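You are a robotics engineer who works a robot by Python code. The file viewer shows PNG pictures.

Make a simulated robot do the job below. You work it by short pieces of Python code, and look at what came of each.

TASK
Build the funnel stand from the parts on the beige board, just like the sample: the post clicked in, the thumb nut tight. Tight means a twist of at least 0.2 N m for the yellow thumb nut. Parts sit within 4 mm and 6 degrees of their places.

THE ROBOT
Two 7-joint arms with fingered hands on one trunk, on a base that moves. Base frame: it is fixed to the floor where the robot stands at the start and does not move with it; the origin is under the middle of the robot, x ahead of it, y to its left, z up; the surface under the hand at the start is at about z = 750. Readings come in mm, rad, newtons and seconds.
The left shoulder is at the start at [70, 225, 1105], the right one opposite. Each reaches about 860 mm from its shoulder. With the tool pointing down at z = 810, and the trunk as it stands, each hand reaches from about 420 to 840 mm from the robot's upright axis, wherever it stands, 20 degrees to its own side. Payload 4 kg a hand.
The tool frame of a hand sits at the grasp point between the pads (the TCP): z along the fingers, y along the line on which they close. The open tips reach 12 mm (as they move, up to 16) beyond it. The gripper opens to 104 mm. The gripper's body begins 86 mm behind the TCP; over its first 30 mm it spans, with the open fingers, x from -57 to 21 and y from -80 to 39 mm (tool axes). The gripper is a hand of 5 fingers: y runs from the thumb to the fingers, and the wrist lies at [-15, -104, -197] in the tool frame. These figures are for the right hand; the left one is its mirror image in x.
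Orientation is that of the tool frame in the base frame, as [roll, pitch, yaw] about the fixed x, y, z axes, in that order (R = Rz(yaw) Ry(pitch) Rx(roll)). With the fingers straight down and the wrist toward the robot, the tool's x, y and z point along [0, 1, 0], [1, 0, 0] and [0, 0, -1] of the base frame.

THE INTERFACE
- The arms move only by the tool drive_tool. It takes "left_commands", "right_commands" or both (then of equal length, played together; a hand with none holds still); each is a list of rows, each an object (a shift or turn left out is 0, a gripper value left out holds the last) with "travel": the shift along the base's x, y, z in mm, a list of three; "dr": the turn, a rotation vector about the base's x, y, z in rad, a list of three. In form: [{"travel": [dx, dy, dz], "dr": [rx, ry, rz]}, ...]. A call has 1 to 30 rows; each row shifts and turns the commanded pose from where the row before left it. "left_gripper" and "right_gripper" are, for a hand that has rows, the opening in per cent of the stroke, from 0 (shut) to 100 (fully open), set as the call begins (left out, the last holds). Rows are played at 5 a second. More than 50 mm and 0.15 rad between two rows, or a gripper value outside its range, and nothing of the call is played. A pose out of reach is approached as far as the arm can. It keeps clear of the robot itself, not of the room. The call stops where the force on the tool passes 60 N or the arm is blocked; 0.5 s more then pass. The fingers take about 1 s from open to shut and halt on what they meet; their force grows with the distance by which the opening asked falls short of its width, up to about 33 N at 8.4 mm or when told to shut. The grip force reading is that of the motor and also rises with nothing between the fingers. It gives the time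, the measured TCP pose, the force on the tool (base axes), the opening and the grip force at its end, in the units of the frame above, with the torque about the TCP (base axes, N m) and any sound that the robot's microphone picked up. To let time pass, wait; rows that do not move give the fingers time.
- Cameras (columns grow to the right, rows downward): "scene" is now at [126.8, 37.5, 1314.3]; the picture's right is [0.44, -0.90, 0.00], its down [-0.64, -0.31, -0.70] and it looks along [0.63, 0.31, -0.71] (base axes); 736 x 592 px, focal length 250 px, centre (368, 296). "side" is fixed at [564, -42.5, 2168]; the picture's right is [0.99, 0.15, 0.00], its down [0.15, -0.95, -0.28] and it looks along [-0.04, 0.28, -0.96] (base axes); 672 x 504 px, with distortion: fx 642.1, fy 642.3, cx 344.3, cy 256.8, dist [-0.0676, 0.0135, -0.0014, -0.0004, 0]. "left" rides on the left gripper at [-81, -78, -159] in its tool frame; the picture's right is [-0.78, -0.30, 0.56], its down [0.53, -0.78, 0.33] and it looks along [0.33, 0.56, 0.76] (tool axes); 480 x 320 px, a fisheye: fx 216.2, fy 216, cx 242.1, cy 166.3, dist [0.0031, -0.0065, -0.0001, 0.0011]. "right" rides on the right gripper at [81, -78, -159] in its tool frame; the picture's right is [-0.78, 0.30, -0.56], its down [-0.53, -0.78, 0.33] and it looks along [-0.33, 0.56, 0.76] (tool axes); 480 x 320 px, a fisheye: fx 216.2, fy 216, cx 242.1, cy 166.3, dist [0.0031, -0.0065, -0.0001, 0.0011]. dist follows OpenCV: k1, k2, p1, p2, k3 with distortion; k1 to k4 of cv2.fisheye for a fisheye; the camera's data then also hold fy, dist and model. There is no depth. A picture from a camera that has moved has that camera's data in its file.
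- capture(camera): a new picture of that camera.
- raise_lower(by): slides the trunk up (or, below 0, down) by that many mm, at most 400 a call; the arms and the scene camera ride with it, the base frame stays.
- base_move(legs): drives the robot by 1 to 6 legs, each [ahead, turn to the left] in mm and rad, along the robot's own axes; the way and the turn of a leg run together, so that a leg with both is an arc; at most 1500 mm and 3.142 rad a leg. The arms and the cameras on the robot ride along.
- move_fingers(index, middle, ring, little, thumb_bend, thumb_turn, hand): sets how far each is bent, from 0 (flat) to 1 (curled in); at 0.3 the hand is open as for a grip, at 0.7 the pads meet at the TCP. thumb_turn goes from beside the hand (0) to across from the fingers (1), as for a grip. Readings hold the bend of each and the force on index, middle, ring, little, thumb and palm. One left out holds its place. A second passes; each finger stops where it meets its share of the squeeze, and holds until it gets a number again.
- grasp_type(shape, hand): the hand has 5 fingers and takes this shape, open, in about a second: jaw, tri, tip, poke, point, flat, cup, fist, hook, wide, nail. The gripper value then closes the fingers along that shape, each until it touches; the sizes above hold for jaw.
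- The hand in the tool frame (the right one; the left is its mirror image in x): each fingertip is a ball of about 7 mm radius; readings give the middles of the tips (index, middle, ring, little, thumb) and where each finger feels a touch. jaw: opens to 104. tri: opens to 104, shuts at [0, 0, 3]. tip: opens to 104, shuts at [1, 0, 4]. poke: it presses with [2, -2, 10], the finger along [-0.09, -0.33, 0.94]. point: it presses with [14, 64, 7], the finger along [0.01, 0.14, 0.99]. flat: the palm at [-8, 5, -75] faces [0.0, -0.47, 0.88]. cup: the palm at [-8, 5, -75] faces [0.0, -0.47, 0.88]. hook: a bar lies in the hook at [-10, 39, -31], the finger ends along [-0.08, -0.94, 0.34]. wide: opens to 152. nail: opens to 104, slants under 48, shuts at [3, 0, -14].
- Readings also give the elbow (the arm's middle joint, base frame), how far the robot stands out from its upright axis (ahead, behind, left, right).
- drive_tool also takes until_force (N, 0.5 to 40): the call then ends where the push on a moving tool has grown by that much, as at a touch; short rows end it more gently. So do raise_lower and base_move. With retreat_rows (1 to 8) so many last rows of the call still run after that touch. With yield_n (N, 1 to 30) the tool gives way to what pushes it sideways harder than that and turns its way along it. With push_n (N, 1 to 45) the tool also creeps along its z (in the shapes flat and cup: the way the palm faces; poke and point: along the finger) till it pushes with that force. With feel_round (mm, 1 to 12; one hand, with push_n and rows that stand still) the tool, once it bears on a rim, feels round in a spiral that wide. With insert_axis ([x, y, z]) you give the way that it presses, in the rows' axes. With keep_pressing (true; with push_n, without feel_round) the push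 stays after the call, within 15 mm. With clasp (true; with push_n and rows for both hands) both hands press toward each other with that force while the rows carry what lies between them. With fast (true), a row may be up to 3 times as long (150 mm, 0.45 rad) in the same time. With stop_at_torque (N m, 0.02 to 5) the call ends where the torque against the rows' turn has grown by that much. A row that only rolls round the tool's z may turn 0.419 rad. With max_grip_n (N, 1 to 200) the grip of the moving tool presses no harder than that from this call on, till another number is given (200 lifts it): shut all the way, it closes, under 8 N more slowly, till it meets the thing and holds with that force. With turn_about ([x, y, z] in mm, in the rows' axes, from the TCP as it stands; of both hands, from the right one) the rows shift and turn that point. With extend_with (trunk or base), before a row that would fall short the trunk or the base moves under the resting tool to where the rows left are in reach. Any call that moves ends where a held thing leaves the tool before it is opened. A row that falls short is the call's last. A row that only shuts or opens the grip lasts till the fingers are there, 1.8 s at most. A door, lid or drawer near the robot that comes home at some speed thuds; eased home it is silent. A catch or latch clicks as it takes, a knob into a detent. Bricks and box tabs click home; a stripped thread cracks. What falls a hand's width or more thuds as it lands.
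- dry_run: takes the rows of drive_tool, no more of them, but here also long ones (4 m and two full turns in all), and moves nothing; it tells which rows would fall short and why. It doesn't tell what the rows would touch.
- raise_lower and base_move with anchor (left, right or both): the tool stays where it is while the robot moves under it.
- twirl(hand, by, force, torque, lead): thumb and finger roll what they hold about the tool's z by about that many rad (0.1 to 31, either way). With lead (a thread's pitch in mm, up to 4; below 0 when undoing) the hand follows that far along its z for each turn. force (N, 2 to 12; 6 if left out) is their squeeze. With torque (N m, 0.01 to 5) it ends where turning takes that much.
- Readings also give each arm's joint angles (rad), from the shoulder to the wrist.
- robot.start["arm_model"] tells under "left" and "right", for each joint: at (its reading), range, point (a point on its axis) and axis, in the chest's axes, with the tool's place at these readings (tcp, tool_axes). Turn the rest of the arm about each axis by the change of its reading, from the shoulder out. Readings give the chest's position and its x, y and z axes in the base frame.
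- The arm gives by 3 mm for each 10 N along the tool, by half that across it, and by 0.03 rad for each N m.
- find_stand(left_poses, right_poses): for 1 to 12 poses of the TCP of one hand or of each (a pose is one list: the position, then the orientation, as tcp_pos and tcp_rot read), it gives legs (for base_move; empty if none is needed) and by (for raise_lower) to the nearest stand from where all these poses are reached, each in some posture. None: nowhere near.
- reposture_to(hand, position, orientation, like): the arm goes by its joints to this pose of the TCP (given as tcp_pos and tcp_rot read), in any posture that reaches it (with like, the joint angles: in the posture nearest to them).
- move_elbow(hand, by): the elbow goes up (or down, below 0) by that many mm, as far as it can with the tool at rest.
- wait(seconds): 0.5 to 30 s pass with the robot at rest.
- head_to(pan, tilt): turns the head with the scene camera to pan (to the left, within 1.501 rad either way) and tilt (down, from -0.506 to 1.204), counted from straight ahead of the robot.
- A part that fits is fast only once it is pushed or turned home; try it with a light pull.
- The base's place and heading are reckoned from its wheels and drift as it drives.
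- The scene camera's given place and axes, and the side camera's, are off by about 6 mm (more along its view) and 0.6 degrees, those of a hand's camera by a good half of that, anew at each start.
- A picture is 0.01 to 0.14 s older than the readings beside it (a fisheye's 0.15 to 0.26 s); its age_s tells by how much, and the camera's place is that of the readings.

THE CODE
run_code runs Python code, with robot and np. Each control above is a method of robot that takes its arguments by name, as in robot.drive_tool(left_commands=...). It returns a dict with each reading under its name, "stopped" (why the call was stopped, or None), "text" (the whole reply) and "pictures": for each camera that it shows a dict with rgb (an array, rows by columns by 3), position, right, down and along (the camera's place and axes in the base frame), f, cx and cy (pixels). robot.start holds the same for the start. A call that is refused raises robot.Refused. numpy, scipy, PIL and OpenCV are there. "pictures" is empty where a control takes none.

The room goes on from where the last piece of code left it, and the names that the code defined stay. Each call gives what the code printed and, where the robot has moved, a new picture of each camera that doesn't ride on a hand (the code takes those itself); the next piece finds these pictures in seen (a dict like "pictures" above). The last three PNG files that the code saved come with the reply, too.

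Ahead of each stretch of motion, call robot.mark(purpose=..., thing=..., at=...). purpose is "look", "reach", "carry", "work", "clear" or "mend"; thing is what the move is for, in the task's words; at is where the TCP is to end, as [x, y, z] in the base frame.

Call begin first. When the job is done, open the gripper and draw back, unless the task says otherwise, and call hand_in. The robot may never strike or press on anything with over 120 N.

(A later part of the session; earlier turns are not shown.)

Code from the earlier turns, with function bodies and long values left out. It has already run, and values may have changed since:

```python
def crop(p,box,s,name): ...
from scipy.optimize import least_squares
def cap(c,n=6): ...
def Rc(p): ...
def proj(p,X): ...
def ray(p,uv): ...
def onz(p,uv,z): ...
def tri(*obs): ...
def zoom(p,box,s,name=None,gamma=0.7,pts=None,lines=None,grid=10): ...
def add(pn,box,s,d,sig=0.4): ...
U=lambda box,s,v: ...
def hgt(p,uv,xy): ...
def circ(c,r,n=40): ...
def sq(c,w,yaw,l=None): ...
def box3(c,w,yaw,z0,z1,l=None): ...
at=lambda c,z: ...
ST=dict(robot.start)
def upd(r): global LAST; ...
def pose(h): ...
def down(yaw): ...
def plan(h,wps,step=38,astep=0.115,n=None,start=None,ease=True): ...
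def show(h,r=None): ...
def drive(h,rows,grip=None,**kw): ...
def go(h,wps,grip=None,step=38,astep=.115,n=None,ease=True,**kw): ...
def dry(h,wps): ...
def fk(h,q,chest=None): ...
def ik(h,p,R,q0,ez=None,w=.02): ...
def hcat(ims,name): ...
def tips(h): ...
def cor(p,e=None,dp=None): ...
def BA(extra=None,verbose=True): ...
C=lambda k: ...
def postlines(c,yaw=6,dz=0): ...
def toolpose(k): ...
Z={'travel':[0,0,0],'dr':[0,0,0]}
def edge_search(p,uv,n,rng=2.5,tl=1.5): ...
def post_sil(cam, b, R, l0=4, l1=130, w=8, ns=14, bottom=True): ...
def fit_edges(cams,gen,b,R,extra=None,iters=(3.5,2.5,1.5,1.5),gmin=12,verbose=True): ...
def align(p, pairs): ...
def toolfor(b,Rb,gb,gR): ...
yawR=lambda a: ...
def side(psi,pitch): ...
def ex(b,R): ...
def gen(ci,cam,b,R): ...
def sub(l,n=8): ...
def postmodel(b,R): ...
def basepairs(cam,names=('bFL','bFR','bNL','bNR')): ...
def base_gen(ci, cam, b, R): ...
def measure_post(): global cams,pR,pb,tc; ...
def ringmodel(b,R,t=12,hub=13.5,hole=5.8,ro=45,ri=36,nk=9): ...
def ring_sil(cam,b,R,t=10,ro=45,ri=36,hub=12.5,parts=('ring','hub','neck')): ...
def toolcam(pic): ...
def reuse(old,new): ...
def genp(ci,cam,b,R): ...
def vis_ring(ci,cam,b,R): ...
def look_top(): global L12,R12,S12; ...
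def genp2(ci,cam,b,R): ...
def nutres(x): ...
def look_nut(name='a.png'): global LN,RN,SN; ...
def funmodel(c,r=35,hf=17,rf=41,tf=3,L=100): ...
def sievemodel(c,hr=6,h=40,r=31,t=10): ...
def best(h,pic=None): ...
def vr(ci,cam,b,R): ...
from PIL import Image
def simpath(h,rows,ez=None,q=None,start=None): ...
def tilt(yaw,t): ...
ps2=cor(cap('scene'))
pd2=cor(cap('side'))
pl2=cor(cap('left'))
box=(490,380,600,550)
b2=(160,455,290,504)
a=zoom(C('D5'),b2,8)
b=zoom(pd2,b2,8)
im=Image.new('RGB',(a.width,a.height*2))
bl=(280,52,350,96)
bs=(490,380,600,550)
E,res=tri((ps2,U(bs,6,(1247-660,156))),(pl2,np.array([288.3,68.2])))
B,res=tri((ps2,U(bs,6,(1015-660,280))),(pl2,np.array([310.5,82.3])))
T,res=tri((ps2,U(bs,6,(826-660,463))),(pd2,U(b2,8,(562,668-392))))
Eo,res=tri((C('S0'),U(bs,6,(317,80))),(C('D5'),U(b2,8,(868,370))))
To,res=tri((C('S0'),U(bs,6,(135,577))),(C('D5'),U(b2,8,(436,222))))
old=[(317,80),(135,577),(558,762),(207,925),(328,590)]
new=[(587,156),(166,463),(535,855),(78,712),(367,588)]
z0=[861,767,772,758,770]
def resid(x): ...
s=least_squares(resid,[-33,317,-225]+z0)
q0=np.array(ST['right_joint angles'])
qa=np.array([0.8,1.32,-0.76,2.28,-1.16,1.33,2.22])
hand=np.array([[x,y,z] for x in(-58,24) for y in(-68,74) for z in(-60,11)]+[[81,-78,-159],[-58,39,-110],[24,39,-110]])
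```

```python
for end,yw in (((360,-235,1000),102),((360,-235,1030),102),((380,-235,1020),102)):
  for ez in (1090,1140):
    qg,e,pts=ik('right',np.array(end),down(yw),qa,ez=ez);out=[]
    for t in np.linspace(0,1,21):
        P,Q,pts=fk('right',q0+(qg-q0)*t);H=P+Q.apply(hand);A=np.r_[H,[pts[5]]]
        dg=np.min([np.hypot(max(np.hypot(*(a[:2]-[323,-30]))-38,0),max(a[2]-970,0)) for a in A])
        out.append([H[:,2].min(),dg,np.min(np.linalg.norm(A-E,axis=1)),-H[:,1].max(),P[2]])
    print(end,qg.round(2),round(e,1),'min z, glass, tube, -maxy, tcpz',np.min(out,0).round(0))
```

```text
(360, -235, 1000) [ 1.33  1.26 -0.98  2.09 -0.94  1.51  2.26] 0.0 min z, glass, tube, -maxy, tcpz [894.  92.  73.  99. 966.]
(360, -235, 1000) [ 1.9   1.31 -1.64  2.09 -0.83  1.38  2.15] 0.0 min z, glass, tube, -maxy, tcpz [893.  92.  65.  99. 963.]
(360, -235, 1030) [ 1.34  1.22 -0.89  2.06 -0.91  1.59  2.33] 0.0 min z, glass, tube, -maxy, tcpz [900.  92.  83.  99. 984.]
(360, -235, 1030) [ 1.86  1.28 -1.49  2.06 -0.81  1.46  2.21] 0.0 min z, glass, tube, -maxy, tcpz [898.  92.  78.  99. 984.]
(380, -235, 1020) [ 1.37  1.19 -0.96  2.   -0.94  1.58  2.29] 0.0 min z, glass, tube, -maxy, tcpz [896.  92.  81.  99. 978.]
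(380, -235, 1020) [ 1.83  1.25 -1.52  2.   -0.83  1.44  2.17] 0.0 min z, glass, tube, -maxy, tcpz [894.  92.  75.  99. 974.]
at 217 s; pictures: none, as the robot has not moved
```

```python
end=np.array([360,-235,1020.])
qg,e,pts=ik('right',end,down(102),qa,ez=1100)
robot.mark(purpose='mend',thing='spray head turned by the forearm',at=[325,-221,770])
r=upd(robot.reposture_to(hand='right',position=[float(x) for x in end],orientation=[float(x) for x in down(102).as_euler('xyz')],like=[float(x) for x in qg]))
show('right',r);print(ST['right_joint angles'])
ps3=cor(cap('scene'));pr3=cor(cap('right'));pl3=cor(cap('left'))
zoom(pr3,(0,0,480,320),3,'r.png',grid=20,pts=np.array([E,T,[315.8,-224.2,765]]))
hcat([zoom(ps2,bs,6),zoom(ps3,bs,6)],'cmp.png')
```

```text
right t 221.8 pos [ 360.7 -234.7 1019.5] rpy [  -0.03    0.23 -257.82] F [0.0, 0.5, 0.0] T [0.02, 0.0, -0.01] w 51.7 gf 0.0 ff [0.0, 0.0, 0.0, 0.0, 0.1, 0.0] elbow [186.0, -537.2, 1100.5] stopped None
[1.456, 1.258, -1.054, 2.07, -0.892, 1.532, 2.281]
at 228 s; pictures: scene, side, r.png, cmp.png
```

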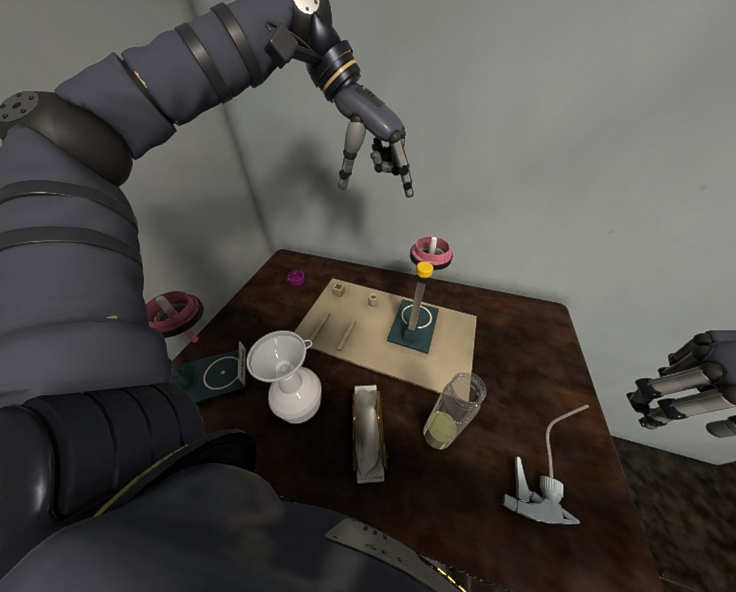

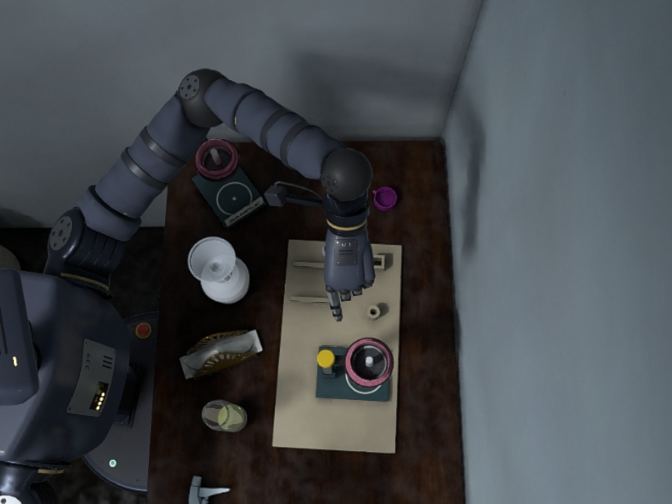

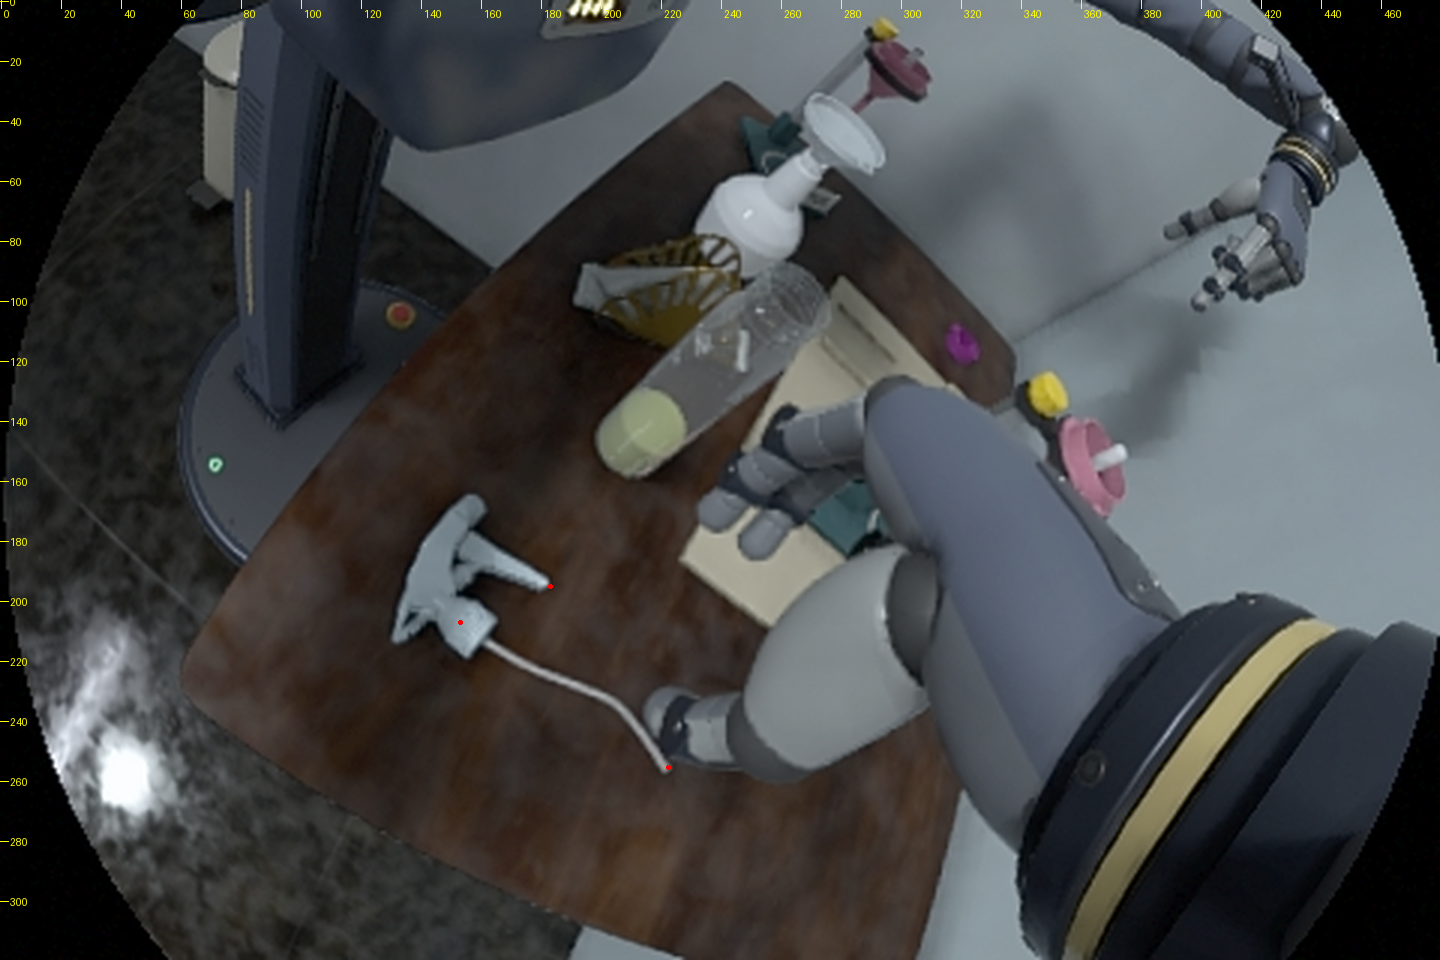

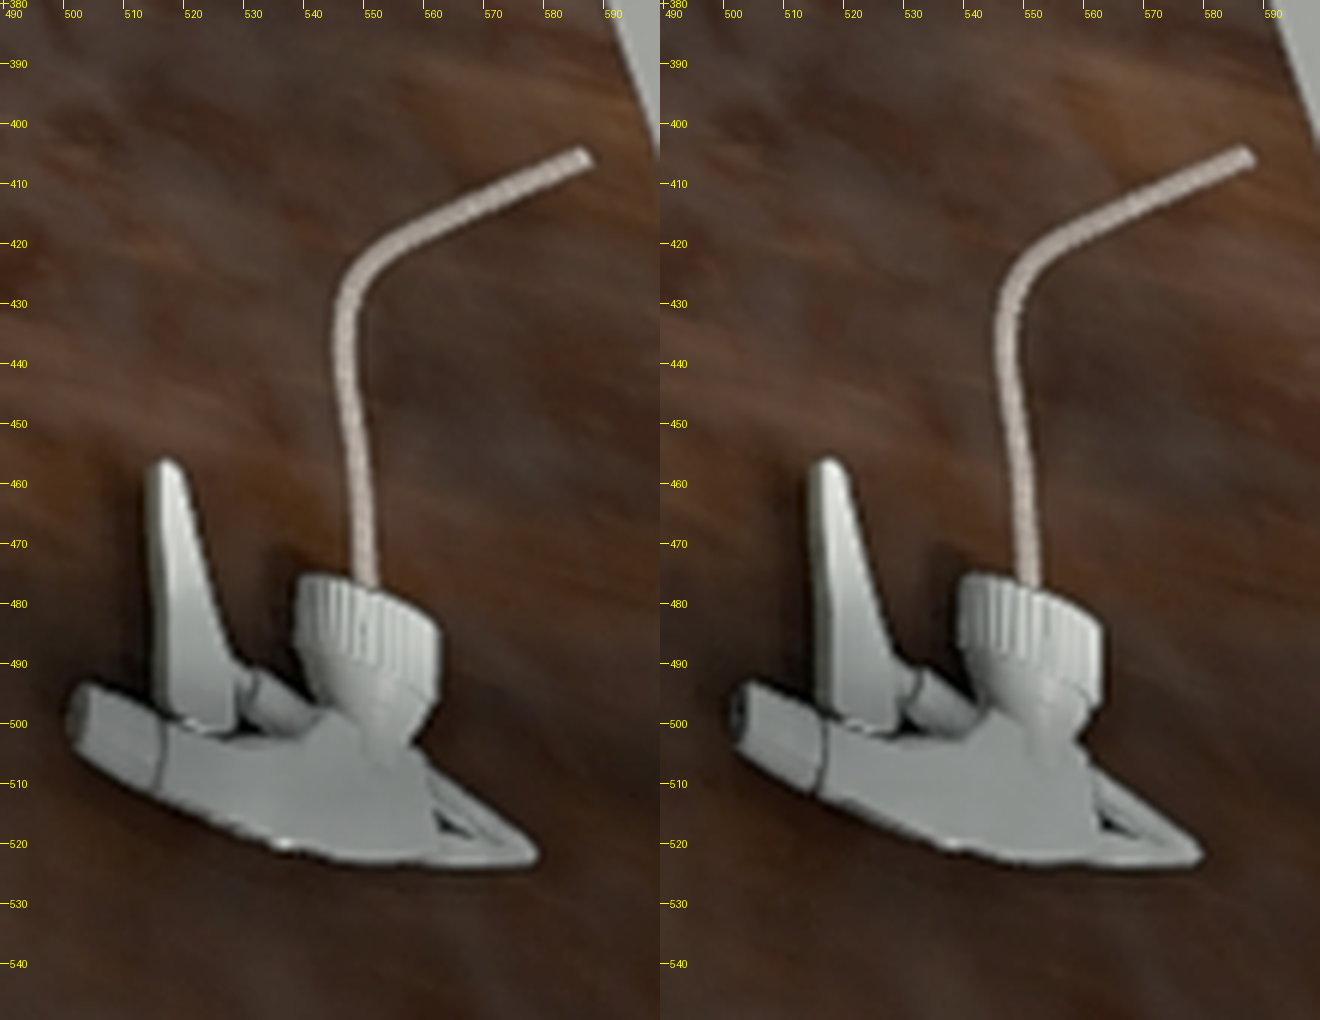

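```python
def capmodel(c,az,el,r=15.5,L=17):
    a=np.array([np.cos(np.radians(az))*np.cos(np.radians(el)),np.sin(np.radians(az))*np.cos(np.radians(el)),np.sin(np.radians(el))])
    u=np.cross([0,0,1],a);u/=np.linalg.norm(u);v=np.cross(a,u);t=np.linspace(0,2*np.pi,40)[:,None]
    c=np.array(c,float)
    return [c+s*a*L/2+r*(np.cos(t)*u+np.sin(t)*v) for s in(-1,1)]+[np.array([c,c+80*a])]
br=(125,160,195,235);bs2=(495,445,585,530)
ln=capmodel((322,-222,769),14,20)
hcat([zoom(pr3,br,10,lines=ln),zoom(ps3,bs2,9,lines=ln)],'cmp.png')
hcat([zoom(pr3,br,10),zoom(ps3,bs2,9)],'cmp2.png')
```

```text
at 228 s; pictures: cmp.png, cmp2.png
```

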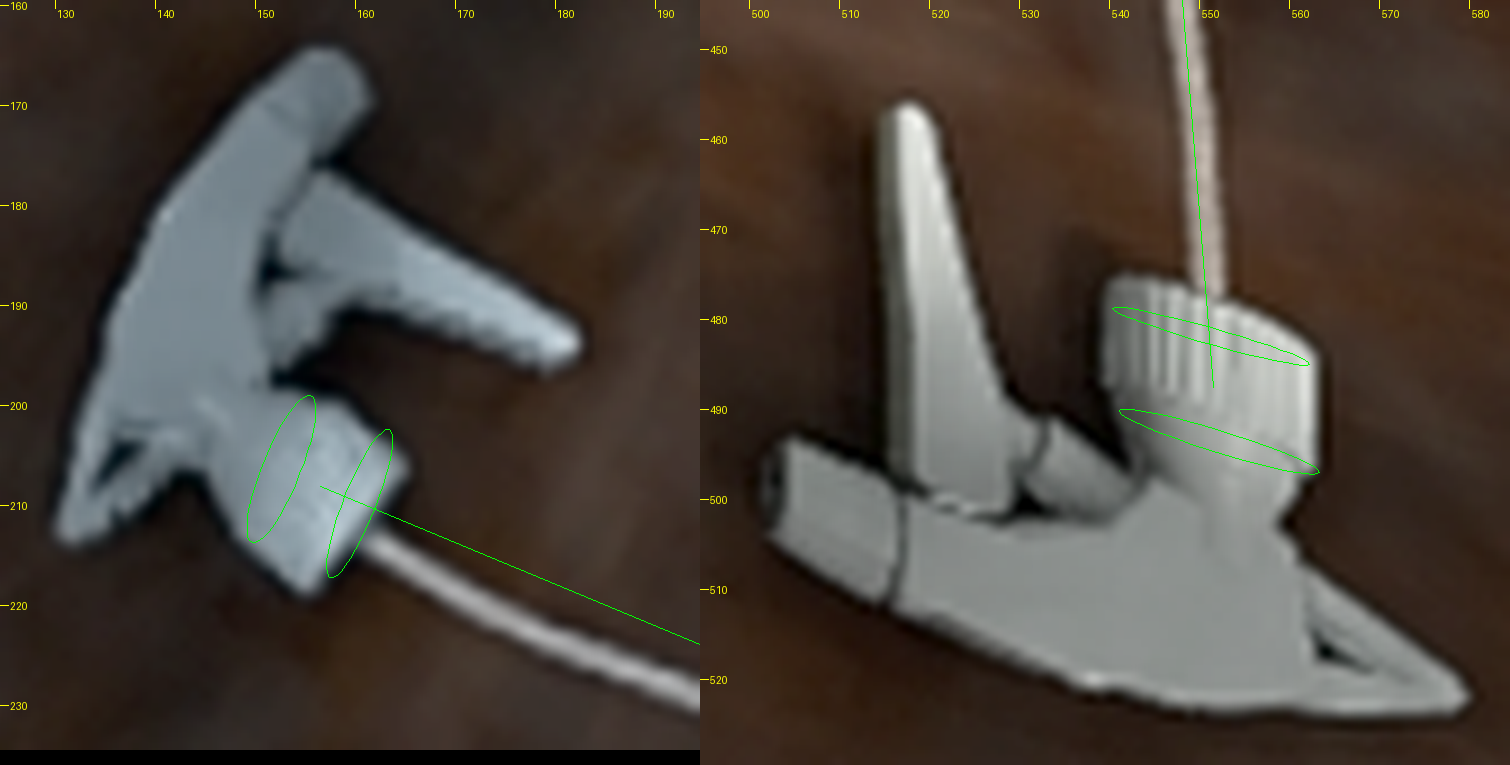

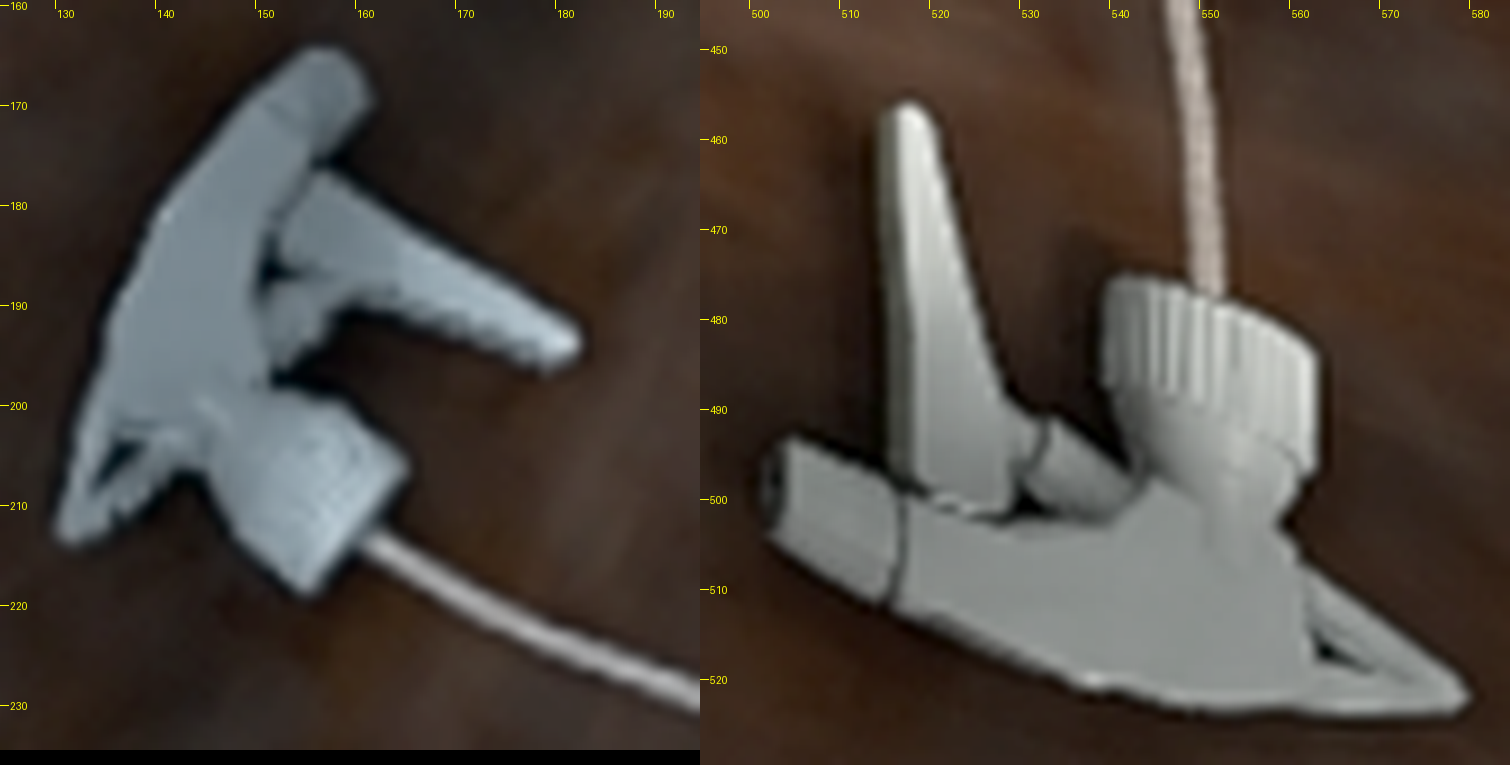

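```python
print(tri((pr3,U(br,10,(360,533))),(ps3,U(bs2,9,(1211-700,322)))))
for uv in ((405,462),(310,594),(345,405),(238,520)): print(onz(pr3,U(br,10,uv),769).round(1))
for uv in ((1108,283),(1317,358),(1108,392),(1315,470)): print(onz(ps3,U(bs2,9,(uv[0]-700,uv[1])),769).round(1))
cc=np.array([323,-223.5,770.]);az=3
ln=capmodel(cc,az,14,16.3,18)
u=np.array([-np.sin(np.radians(az)),np.cos(np.radians(az)),0]);t=np.linspace(0,2*np.pi,30)
for s_ in(-1,1): ln.append(cc+s_*30*u+7*np.c_[np.cos(t),np.sin(t),0*t])
hcat([zoom(pr3,br,10,lines=ln),zoom(ps3,bs2,9,lines=ln)],'cmp.png')
```

```text
(array([ 334.  , -223.01,  766.76]), [array([0.2, 0. ]), array([0.1, 0.2])])
[ 331.6 -206.6  769. ]
[ 333.5 -239.6  769. ]
[ 315.4 -206.2  769. ]
[ 313.9 -238.1  769. ]
[ 331.5 -203.6  769. ]
[ 336.  -240.3  769. ]
[ 312.4 -203.7  769. ]
[ 316.4 -239.1  769. ]
at 228 s; pictures: cmp.png
```

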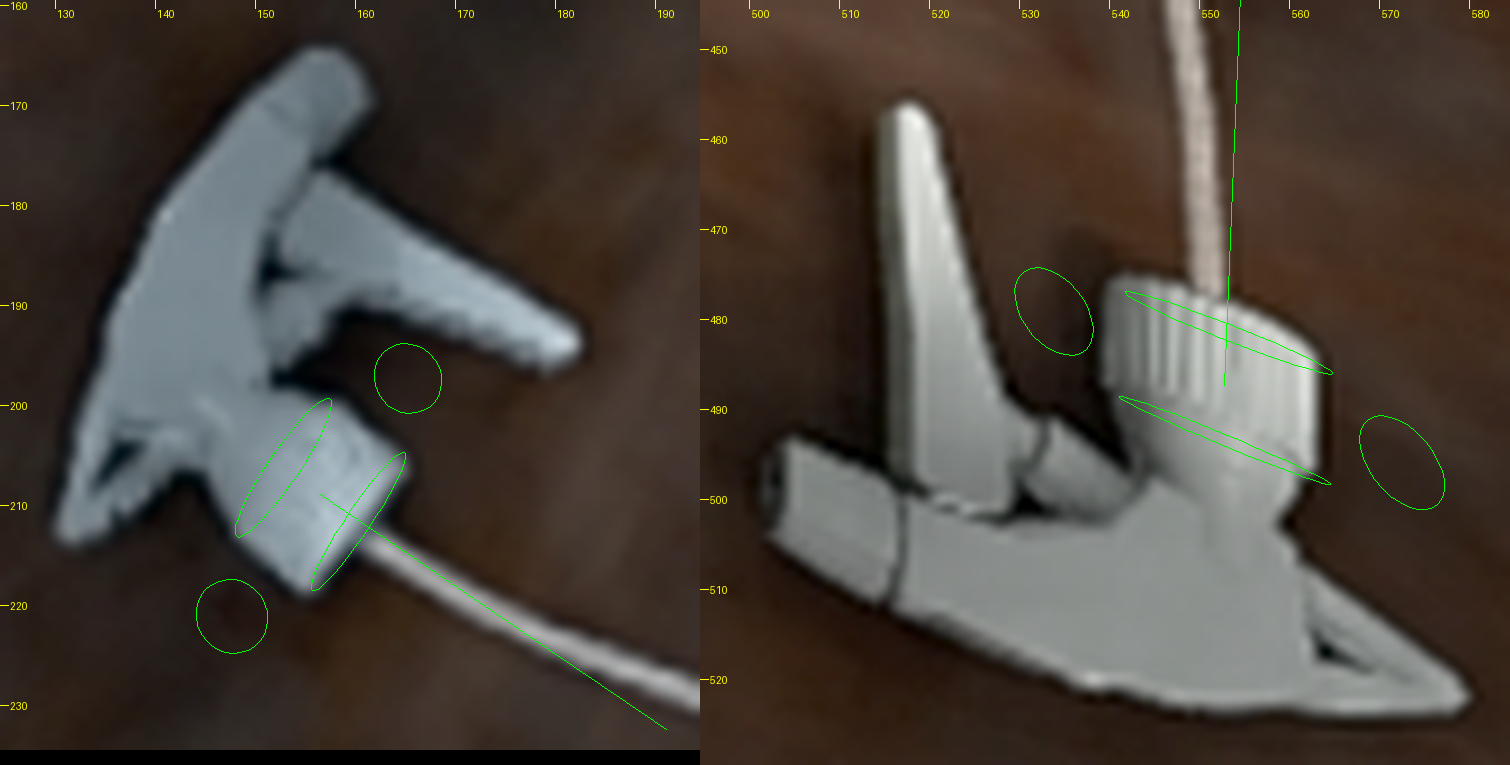

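```python
cc=np.array([324,-223.5,767.]);Rg=down(94)
wps=[((335,-226,900),Rg),((cc[0]+.5,cc[1],812),Rg)]
rows=plan('right',wps);
d=dry('right',wps+[((cc[0],cc[1],772),Rg),((322,-219,772),down(126))])
if 'every row' in d['text']:
    upd(robot.grasp_type(shape='tip',hand='right'))
    r=go('right',wps,grip=43)
    print(best('right'),tips('right'),ST['right_joint angles'])
    pr4=cor(cap('right'));ps4=cor(cap('scene'))
    tp=tips('right')[[0,4]];dz=np.array([0,0,-40.])
    ln=capmodel(cc,4,8,16.5,19)+[q+dz+7*np.c_[np.cos(t),np.sin(t),0*t] for q in tp]
    zoom(pr4,(130,130,310,290),6,'r.png',lines=ln,pts=tp)
    zoom(ps4,(470,380,680,560),5,'s.png',lines=ln,pts=tp)
```

```text
every row is in reach
right fingertips at the last pose, as now bent (base frame): [[295.0, -197.0, 769.0], [309.0, -187.0, 768.0], [346.0, -210.0, 828.0], [355.0, -205.0, 834.0], [341.0, -247.0, 770.0]]
right t 233.1 pos [ 325.2 -223.4  811.3] rpy [  -0.03   -0.29 -266.24] F [-0.4, 0.8, 0.0] T [0.03, -0.01, -0.01] w 45.0 gf 0.0 ff [0.0, 0.0, 0.0, 0.0, 0.0, 0.0] elbow [135.8, -548.8, 1069.4] stopped None
    right joints allow a turn about the tool's z of [0.524, -3.491]
[ 324.86 -222.94  811.4 ] [[ 323.14 -193.89  807.71]
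 [ 333.76 -226.69  858.55]
 [ 350.39 -229.01  866.17]
 [ 361.14 -228.91  872.31]
 [ 326.8  -252.68  807.48]] [0.997, 1.4, -1.312, 2.257, -1.306, 0.97, 2.164]
at 237 s; pictures: scene, side, r.png, s.png
```

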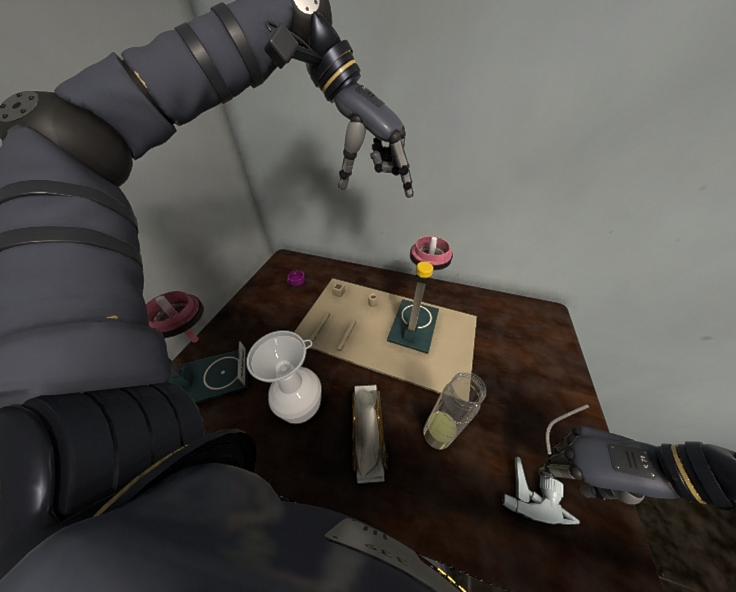

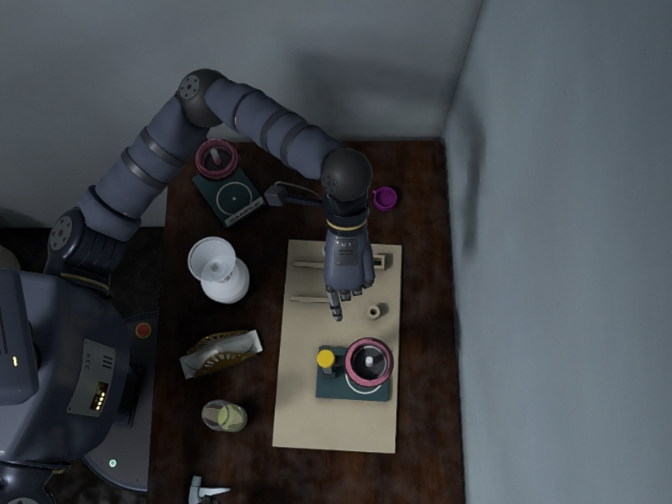

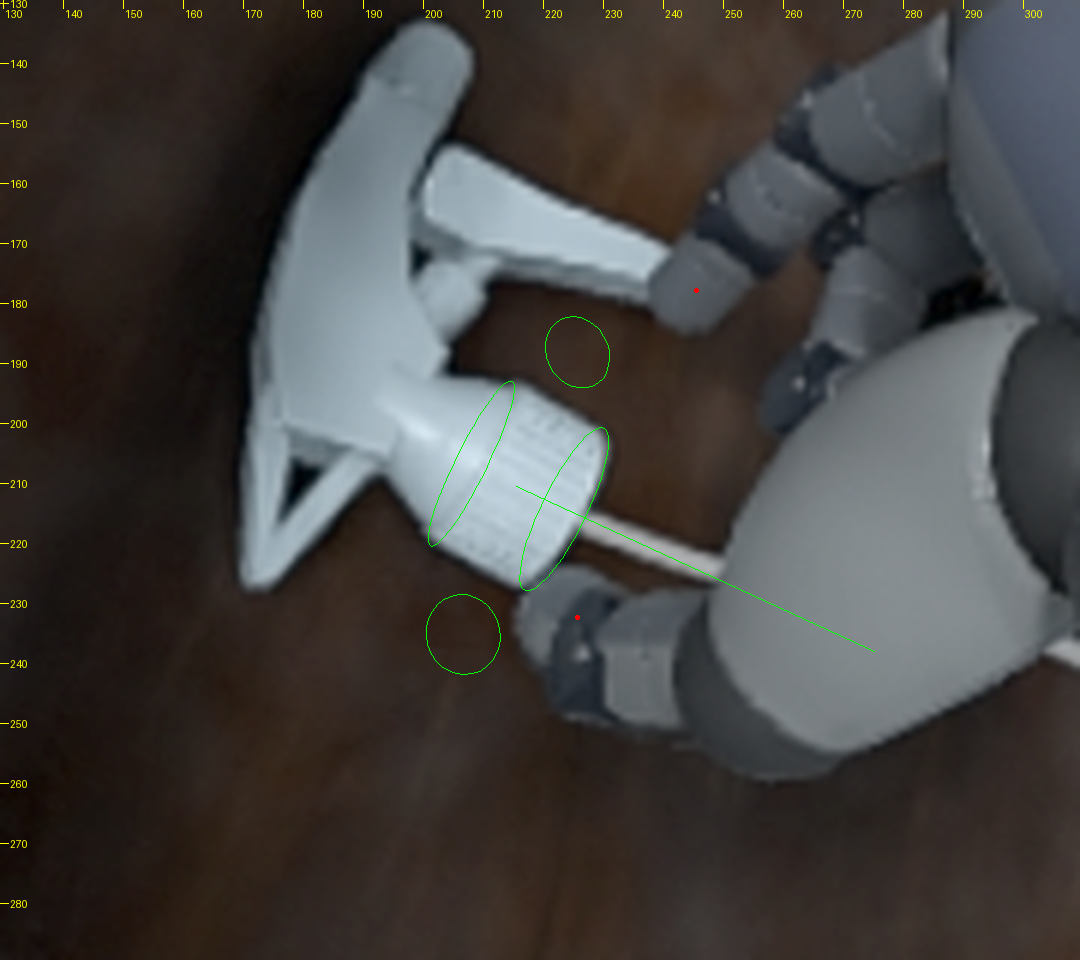

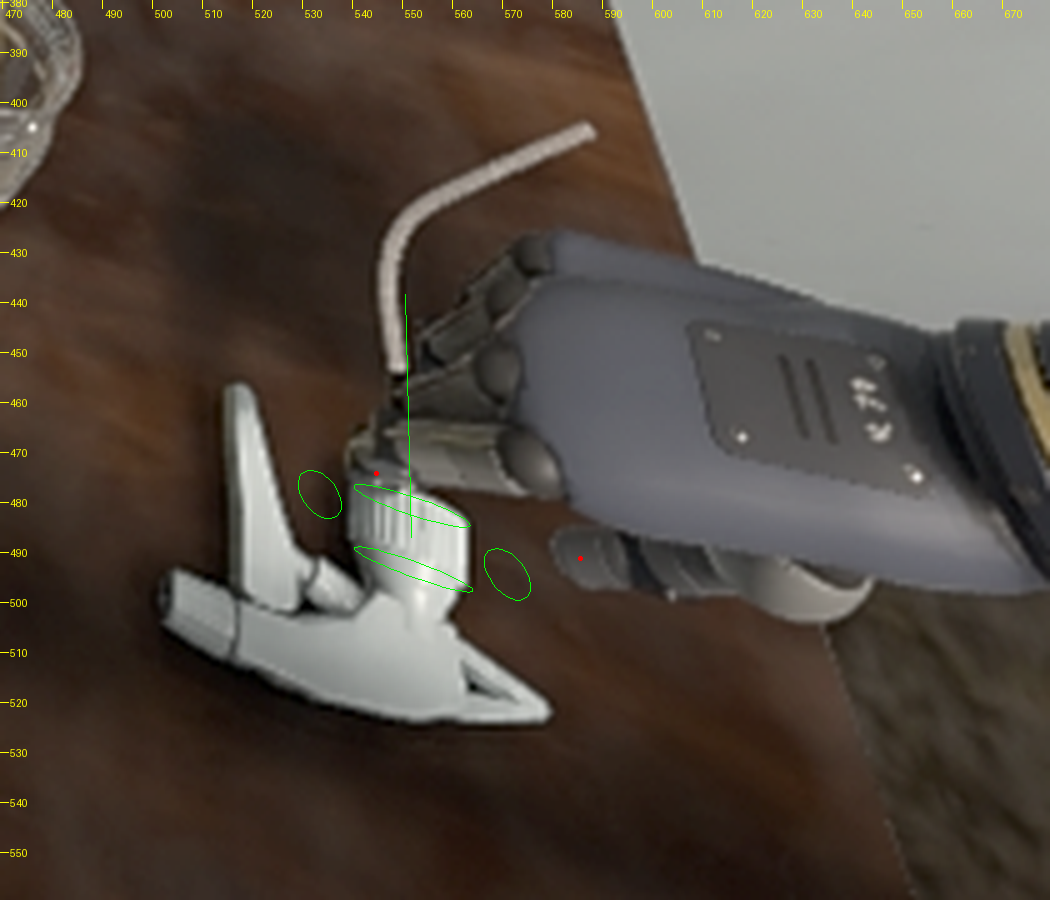

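```python
r=go('right',[((324.3,-223.3,771.5),None)],step=12,until_force=4)
print(best('right'))
if r['stopped'] is None:
    r=drive('right',[Z]*4,grip=0,max_grip_n=8)
    print(tips('right'))
pr5=cor(cap('right'))
zoom(pr5,(150,110,330,270),6,'r.png',lines=capmodel(cc,4,8,16.5,19),pts=tips('right')[[0,4]])
```

```text
right t 240.8 pos [ 325.  -223.7  771.8] rpy [   0.09   -0.17 -266.24] F [0.4, 0.0, -0.1] T [-0.05, -0.01, -0.02] w 45.1 gf 0.0 ff [0.1, 0.0, 0.0, 0.1, 0.0, 0.0] elbow [142.9, -542.4, 1055.6] stopped None
    right joints allow a turn about the tool's z of [0.524, -3.665]
[ 324.86 -223.29  771.31]
right t 243.2 pos [ 324.9 -223.6  772. ] rpy [   0.09   -0.17 -266.24] F [-0.8, -0.2, -0.1] T [0.02, 0.01, 0.02] w 28.5 gf 8.0 ff [6.9, 0.0, 0.1, 0.0, 6.9, 0.0] elbow [142.9, -542.4, 1055.6] stopped None
    right joints allow a turn about the tool's z of [0.524, -3.665]
[[ 323.49 -203.86  768.57]
 [ 334.2  -226.81  828.28]
 [ 350.35 -228.34  834.54]
 [ 361.63 -227.39  839.9 ]
 [ 326.14 -245.67  768.94]]
at 245 s; pictures: scene, side, r.png
```

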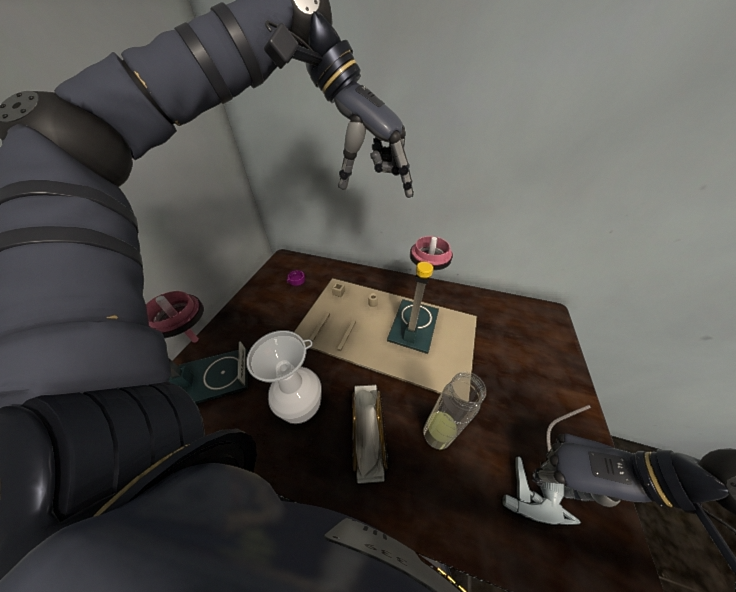

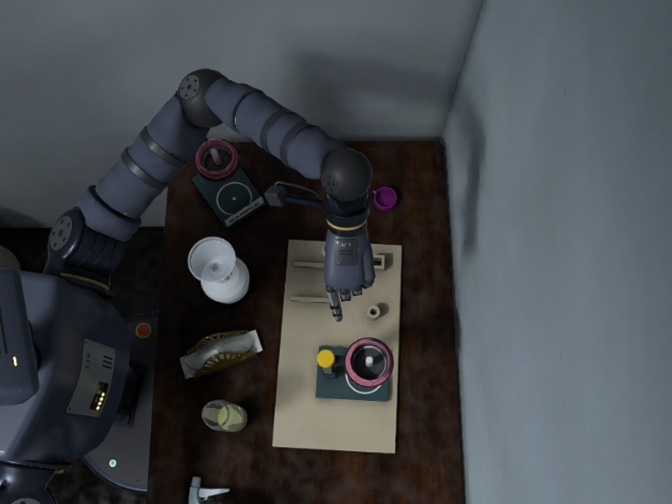

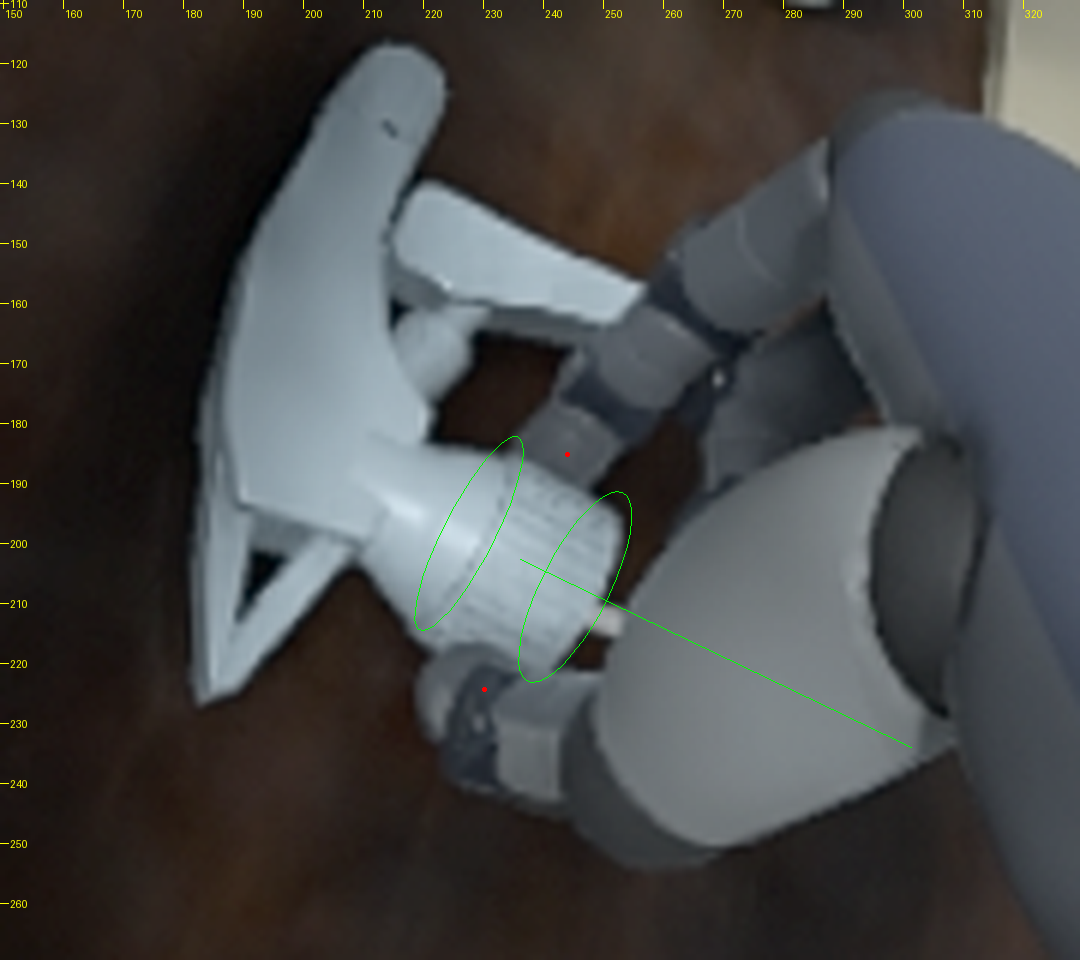

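```python
p,R=pose('right');c0=np.array([315.8,-224.2,0]);Rt=yawR(32.5)
pe=Rt.apply(p-c0)+c0+[0.5,1.0,0]
robot.mark(purpose='mend',thing='spray head turned by the forearm',at=[float(x) for x in pe])
r=go('right',[(pe,Rt*R)],astep=.1)
ps6=cor(cap('scene'));pd6=cor(cap('side'))
hcat([zoom(C('S0'),bs,6),zoom(ps6,bs,6)],'cmp.png')
a=zoom(C('D5'),b2,8);b=zoom(pd6,b2,8)
im=Image.new('RGB',(a.width,a.height*2));im.paste(a,(0,0));im.paste(b,(0,a.height));im.save('d.png')
```

```text
right t 247.1 pos [ 321.2 -217.4  772.1] rpy [  -0.21   -0.17 -233.64] F [-0.3, 0.3, 0.5] T [0.0, -0.01, -0.02] w 28.0 gf 7.8 ff [6.9, 0.1, 0.0, 0.0, 7.1, 0.1] elbow [194.3, -521.8, 1025.4] stopped None
    right joints allow a turn about the tool's z of [1.047, -3.142]
at 252 s; pictures: scene, side, cmp.png, d.png
```

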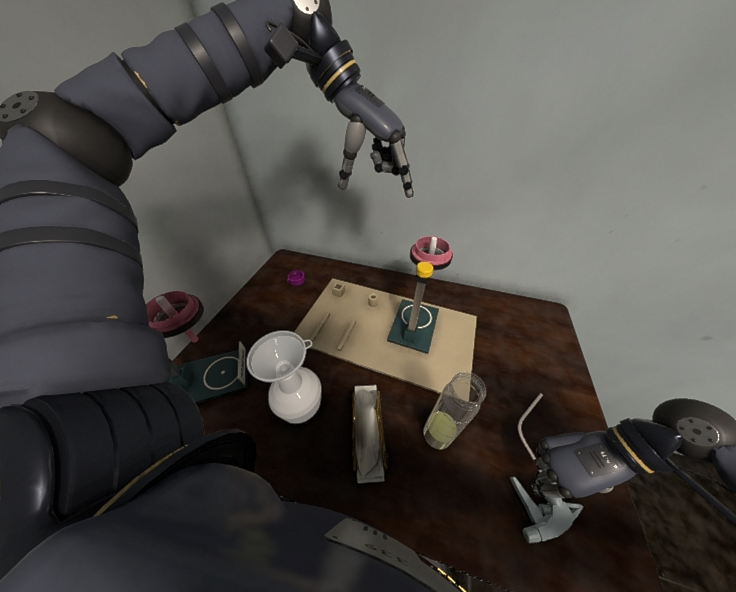

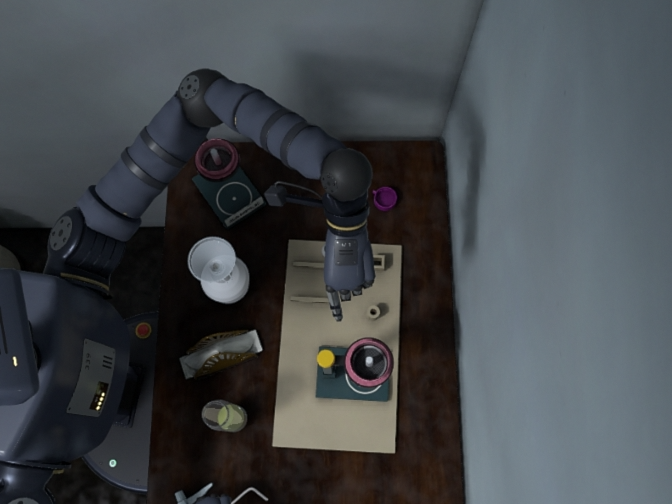

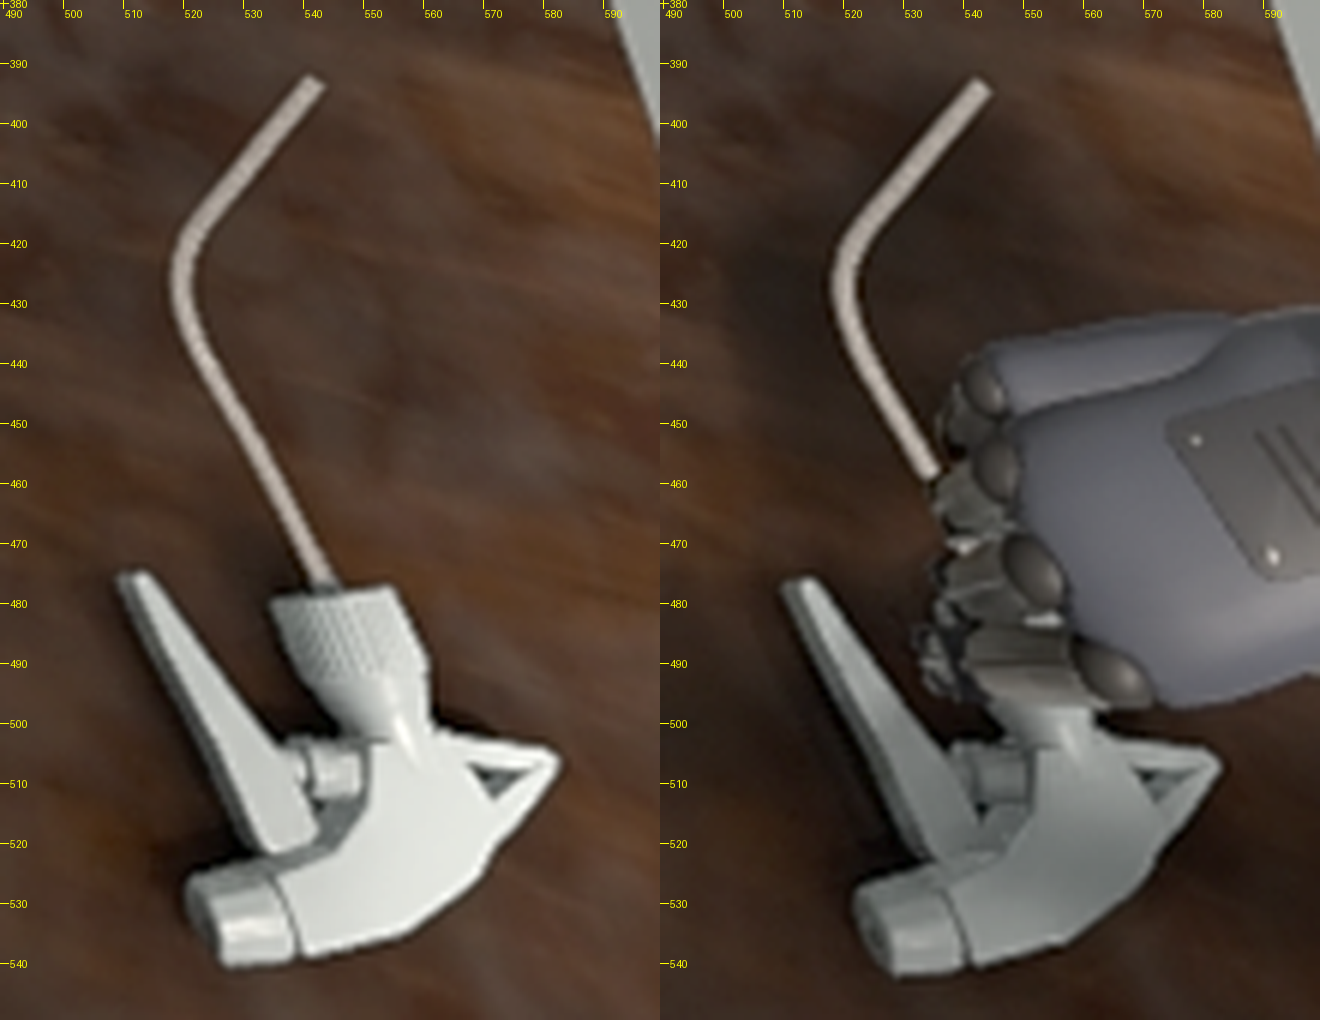

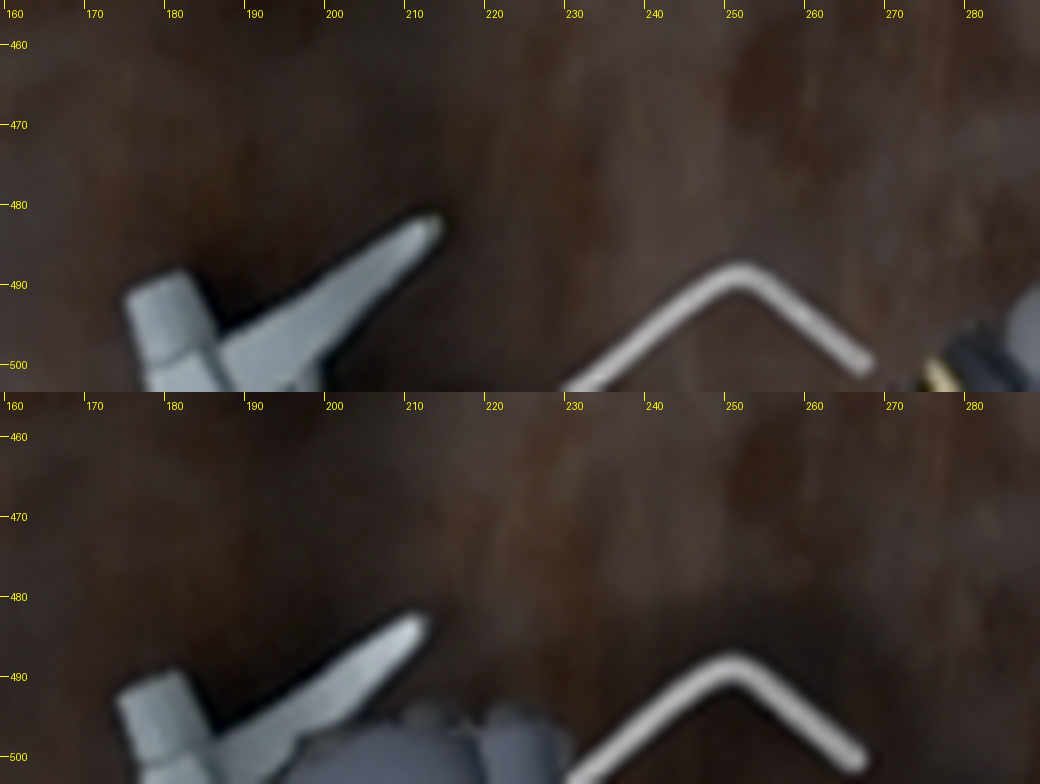

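```python
p,R=pose('right')
robot.mark(purpose='clear',thing='spray head',at=[325,-240,960])
rows=[Z]*3+plan('right',[(p+[0,0,55],None)],step=25)
r=drive('right',rows,grip=41)
p,R=pose('right')
r=go('right',[(p+[0,0,45],None),((325,-240,960),None)],grip=100)
ps7=cor(cap('scene'));pd7=cor(cap('side'));pl7=cor(cap('left'));pr7=cor(cap('right'))
hcat([zoom(C('S0'),(130,200,660,570),2,grid=0)],'a.png')
hcat([zoom(ps7,(130,200,660,570),2,grid=0)],'b.png')
hcat([zoom(C('D5'),(140,120,470,504),2,grid=0),zoom(pd7,(140,120,470,504),2,grid=0)],'d.png')
```

```text
right t 254.7 pos [ 321.8 -218.9  827.3] rpy [  -0.21   -0.29 -233.64] F [0.5, 0.5, 0.0] T [0.01, -0.02, -0.03] w 43.1 gf 0.0 ff [0.0, 0.0, 0.1, 0.0, 0.0, 0.0] elbow [190.0, -527.7, 1043.2] stopped None
    right joints allow a turn about the tool's z of [1.047, -2.793]
right t 256.5 pos [ 323.6 -240.3  959.3] rpy [  -0.21   -0.17 -233.64] F [0.6, 0.0, 0.5] T [-0.01, 0.0, -0.04] w 98.9 gf 0.1 ff [0.1, 0.1, 0.1, 0.0, 0.0, 0.1] elbow [189.9, -533.6, 1084.7] stopped None
    right joints allow a turn about the tool's z of [1.222, -2.618]
at 264 s; pictures: scene, side, a.png, b.png, d.png
```

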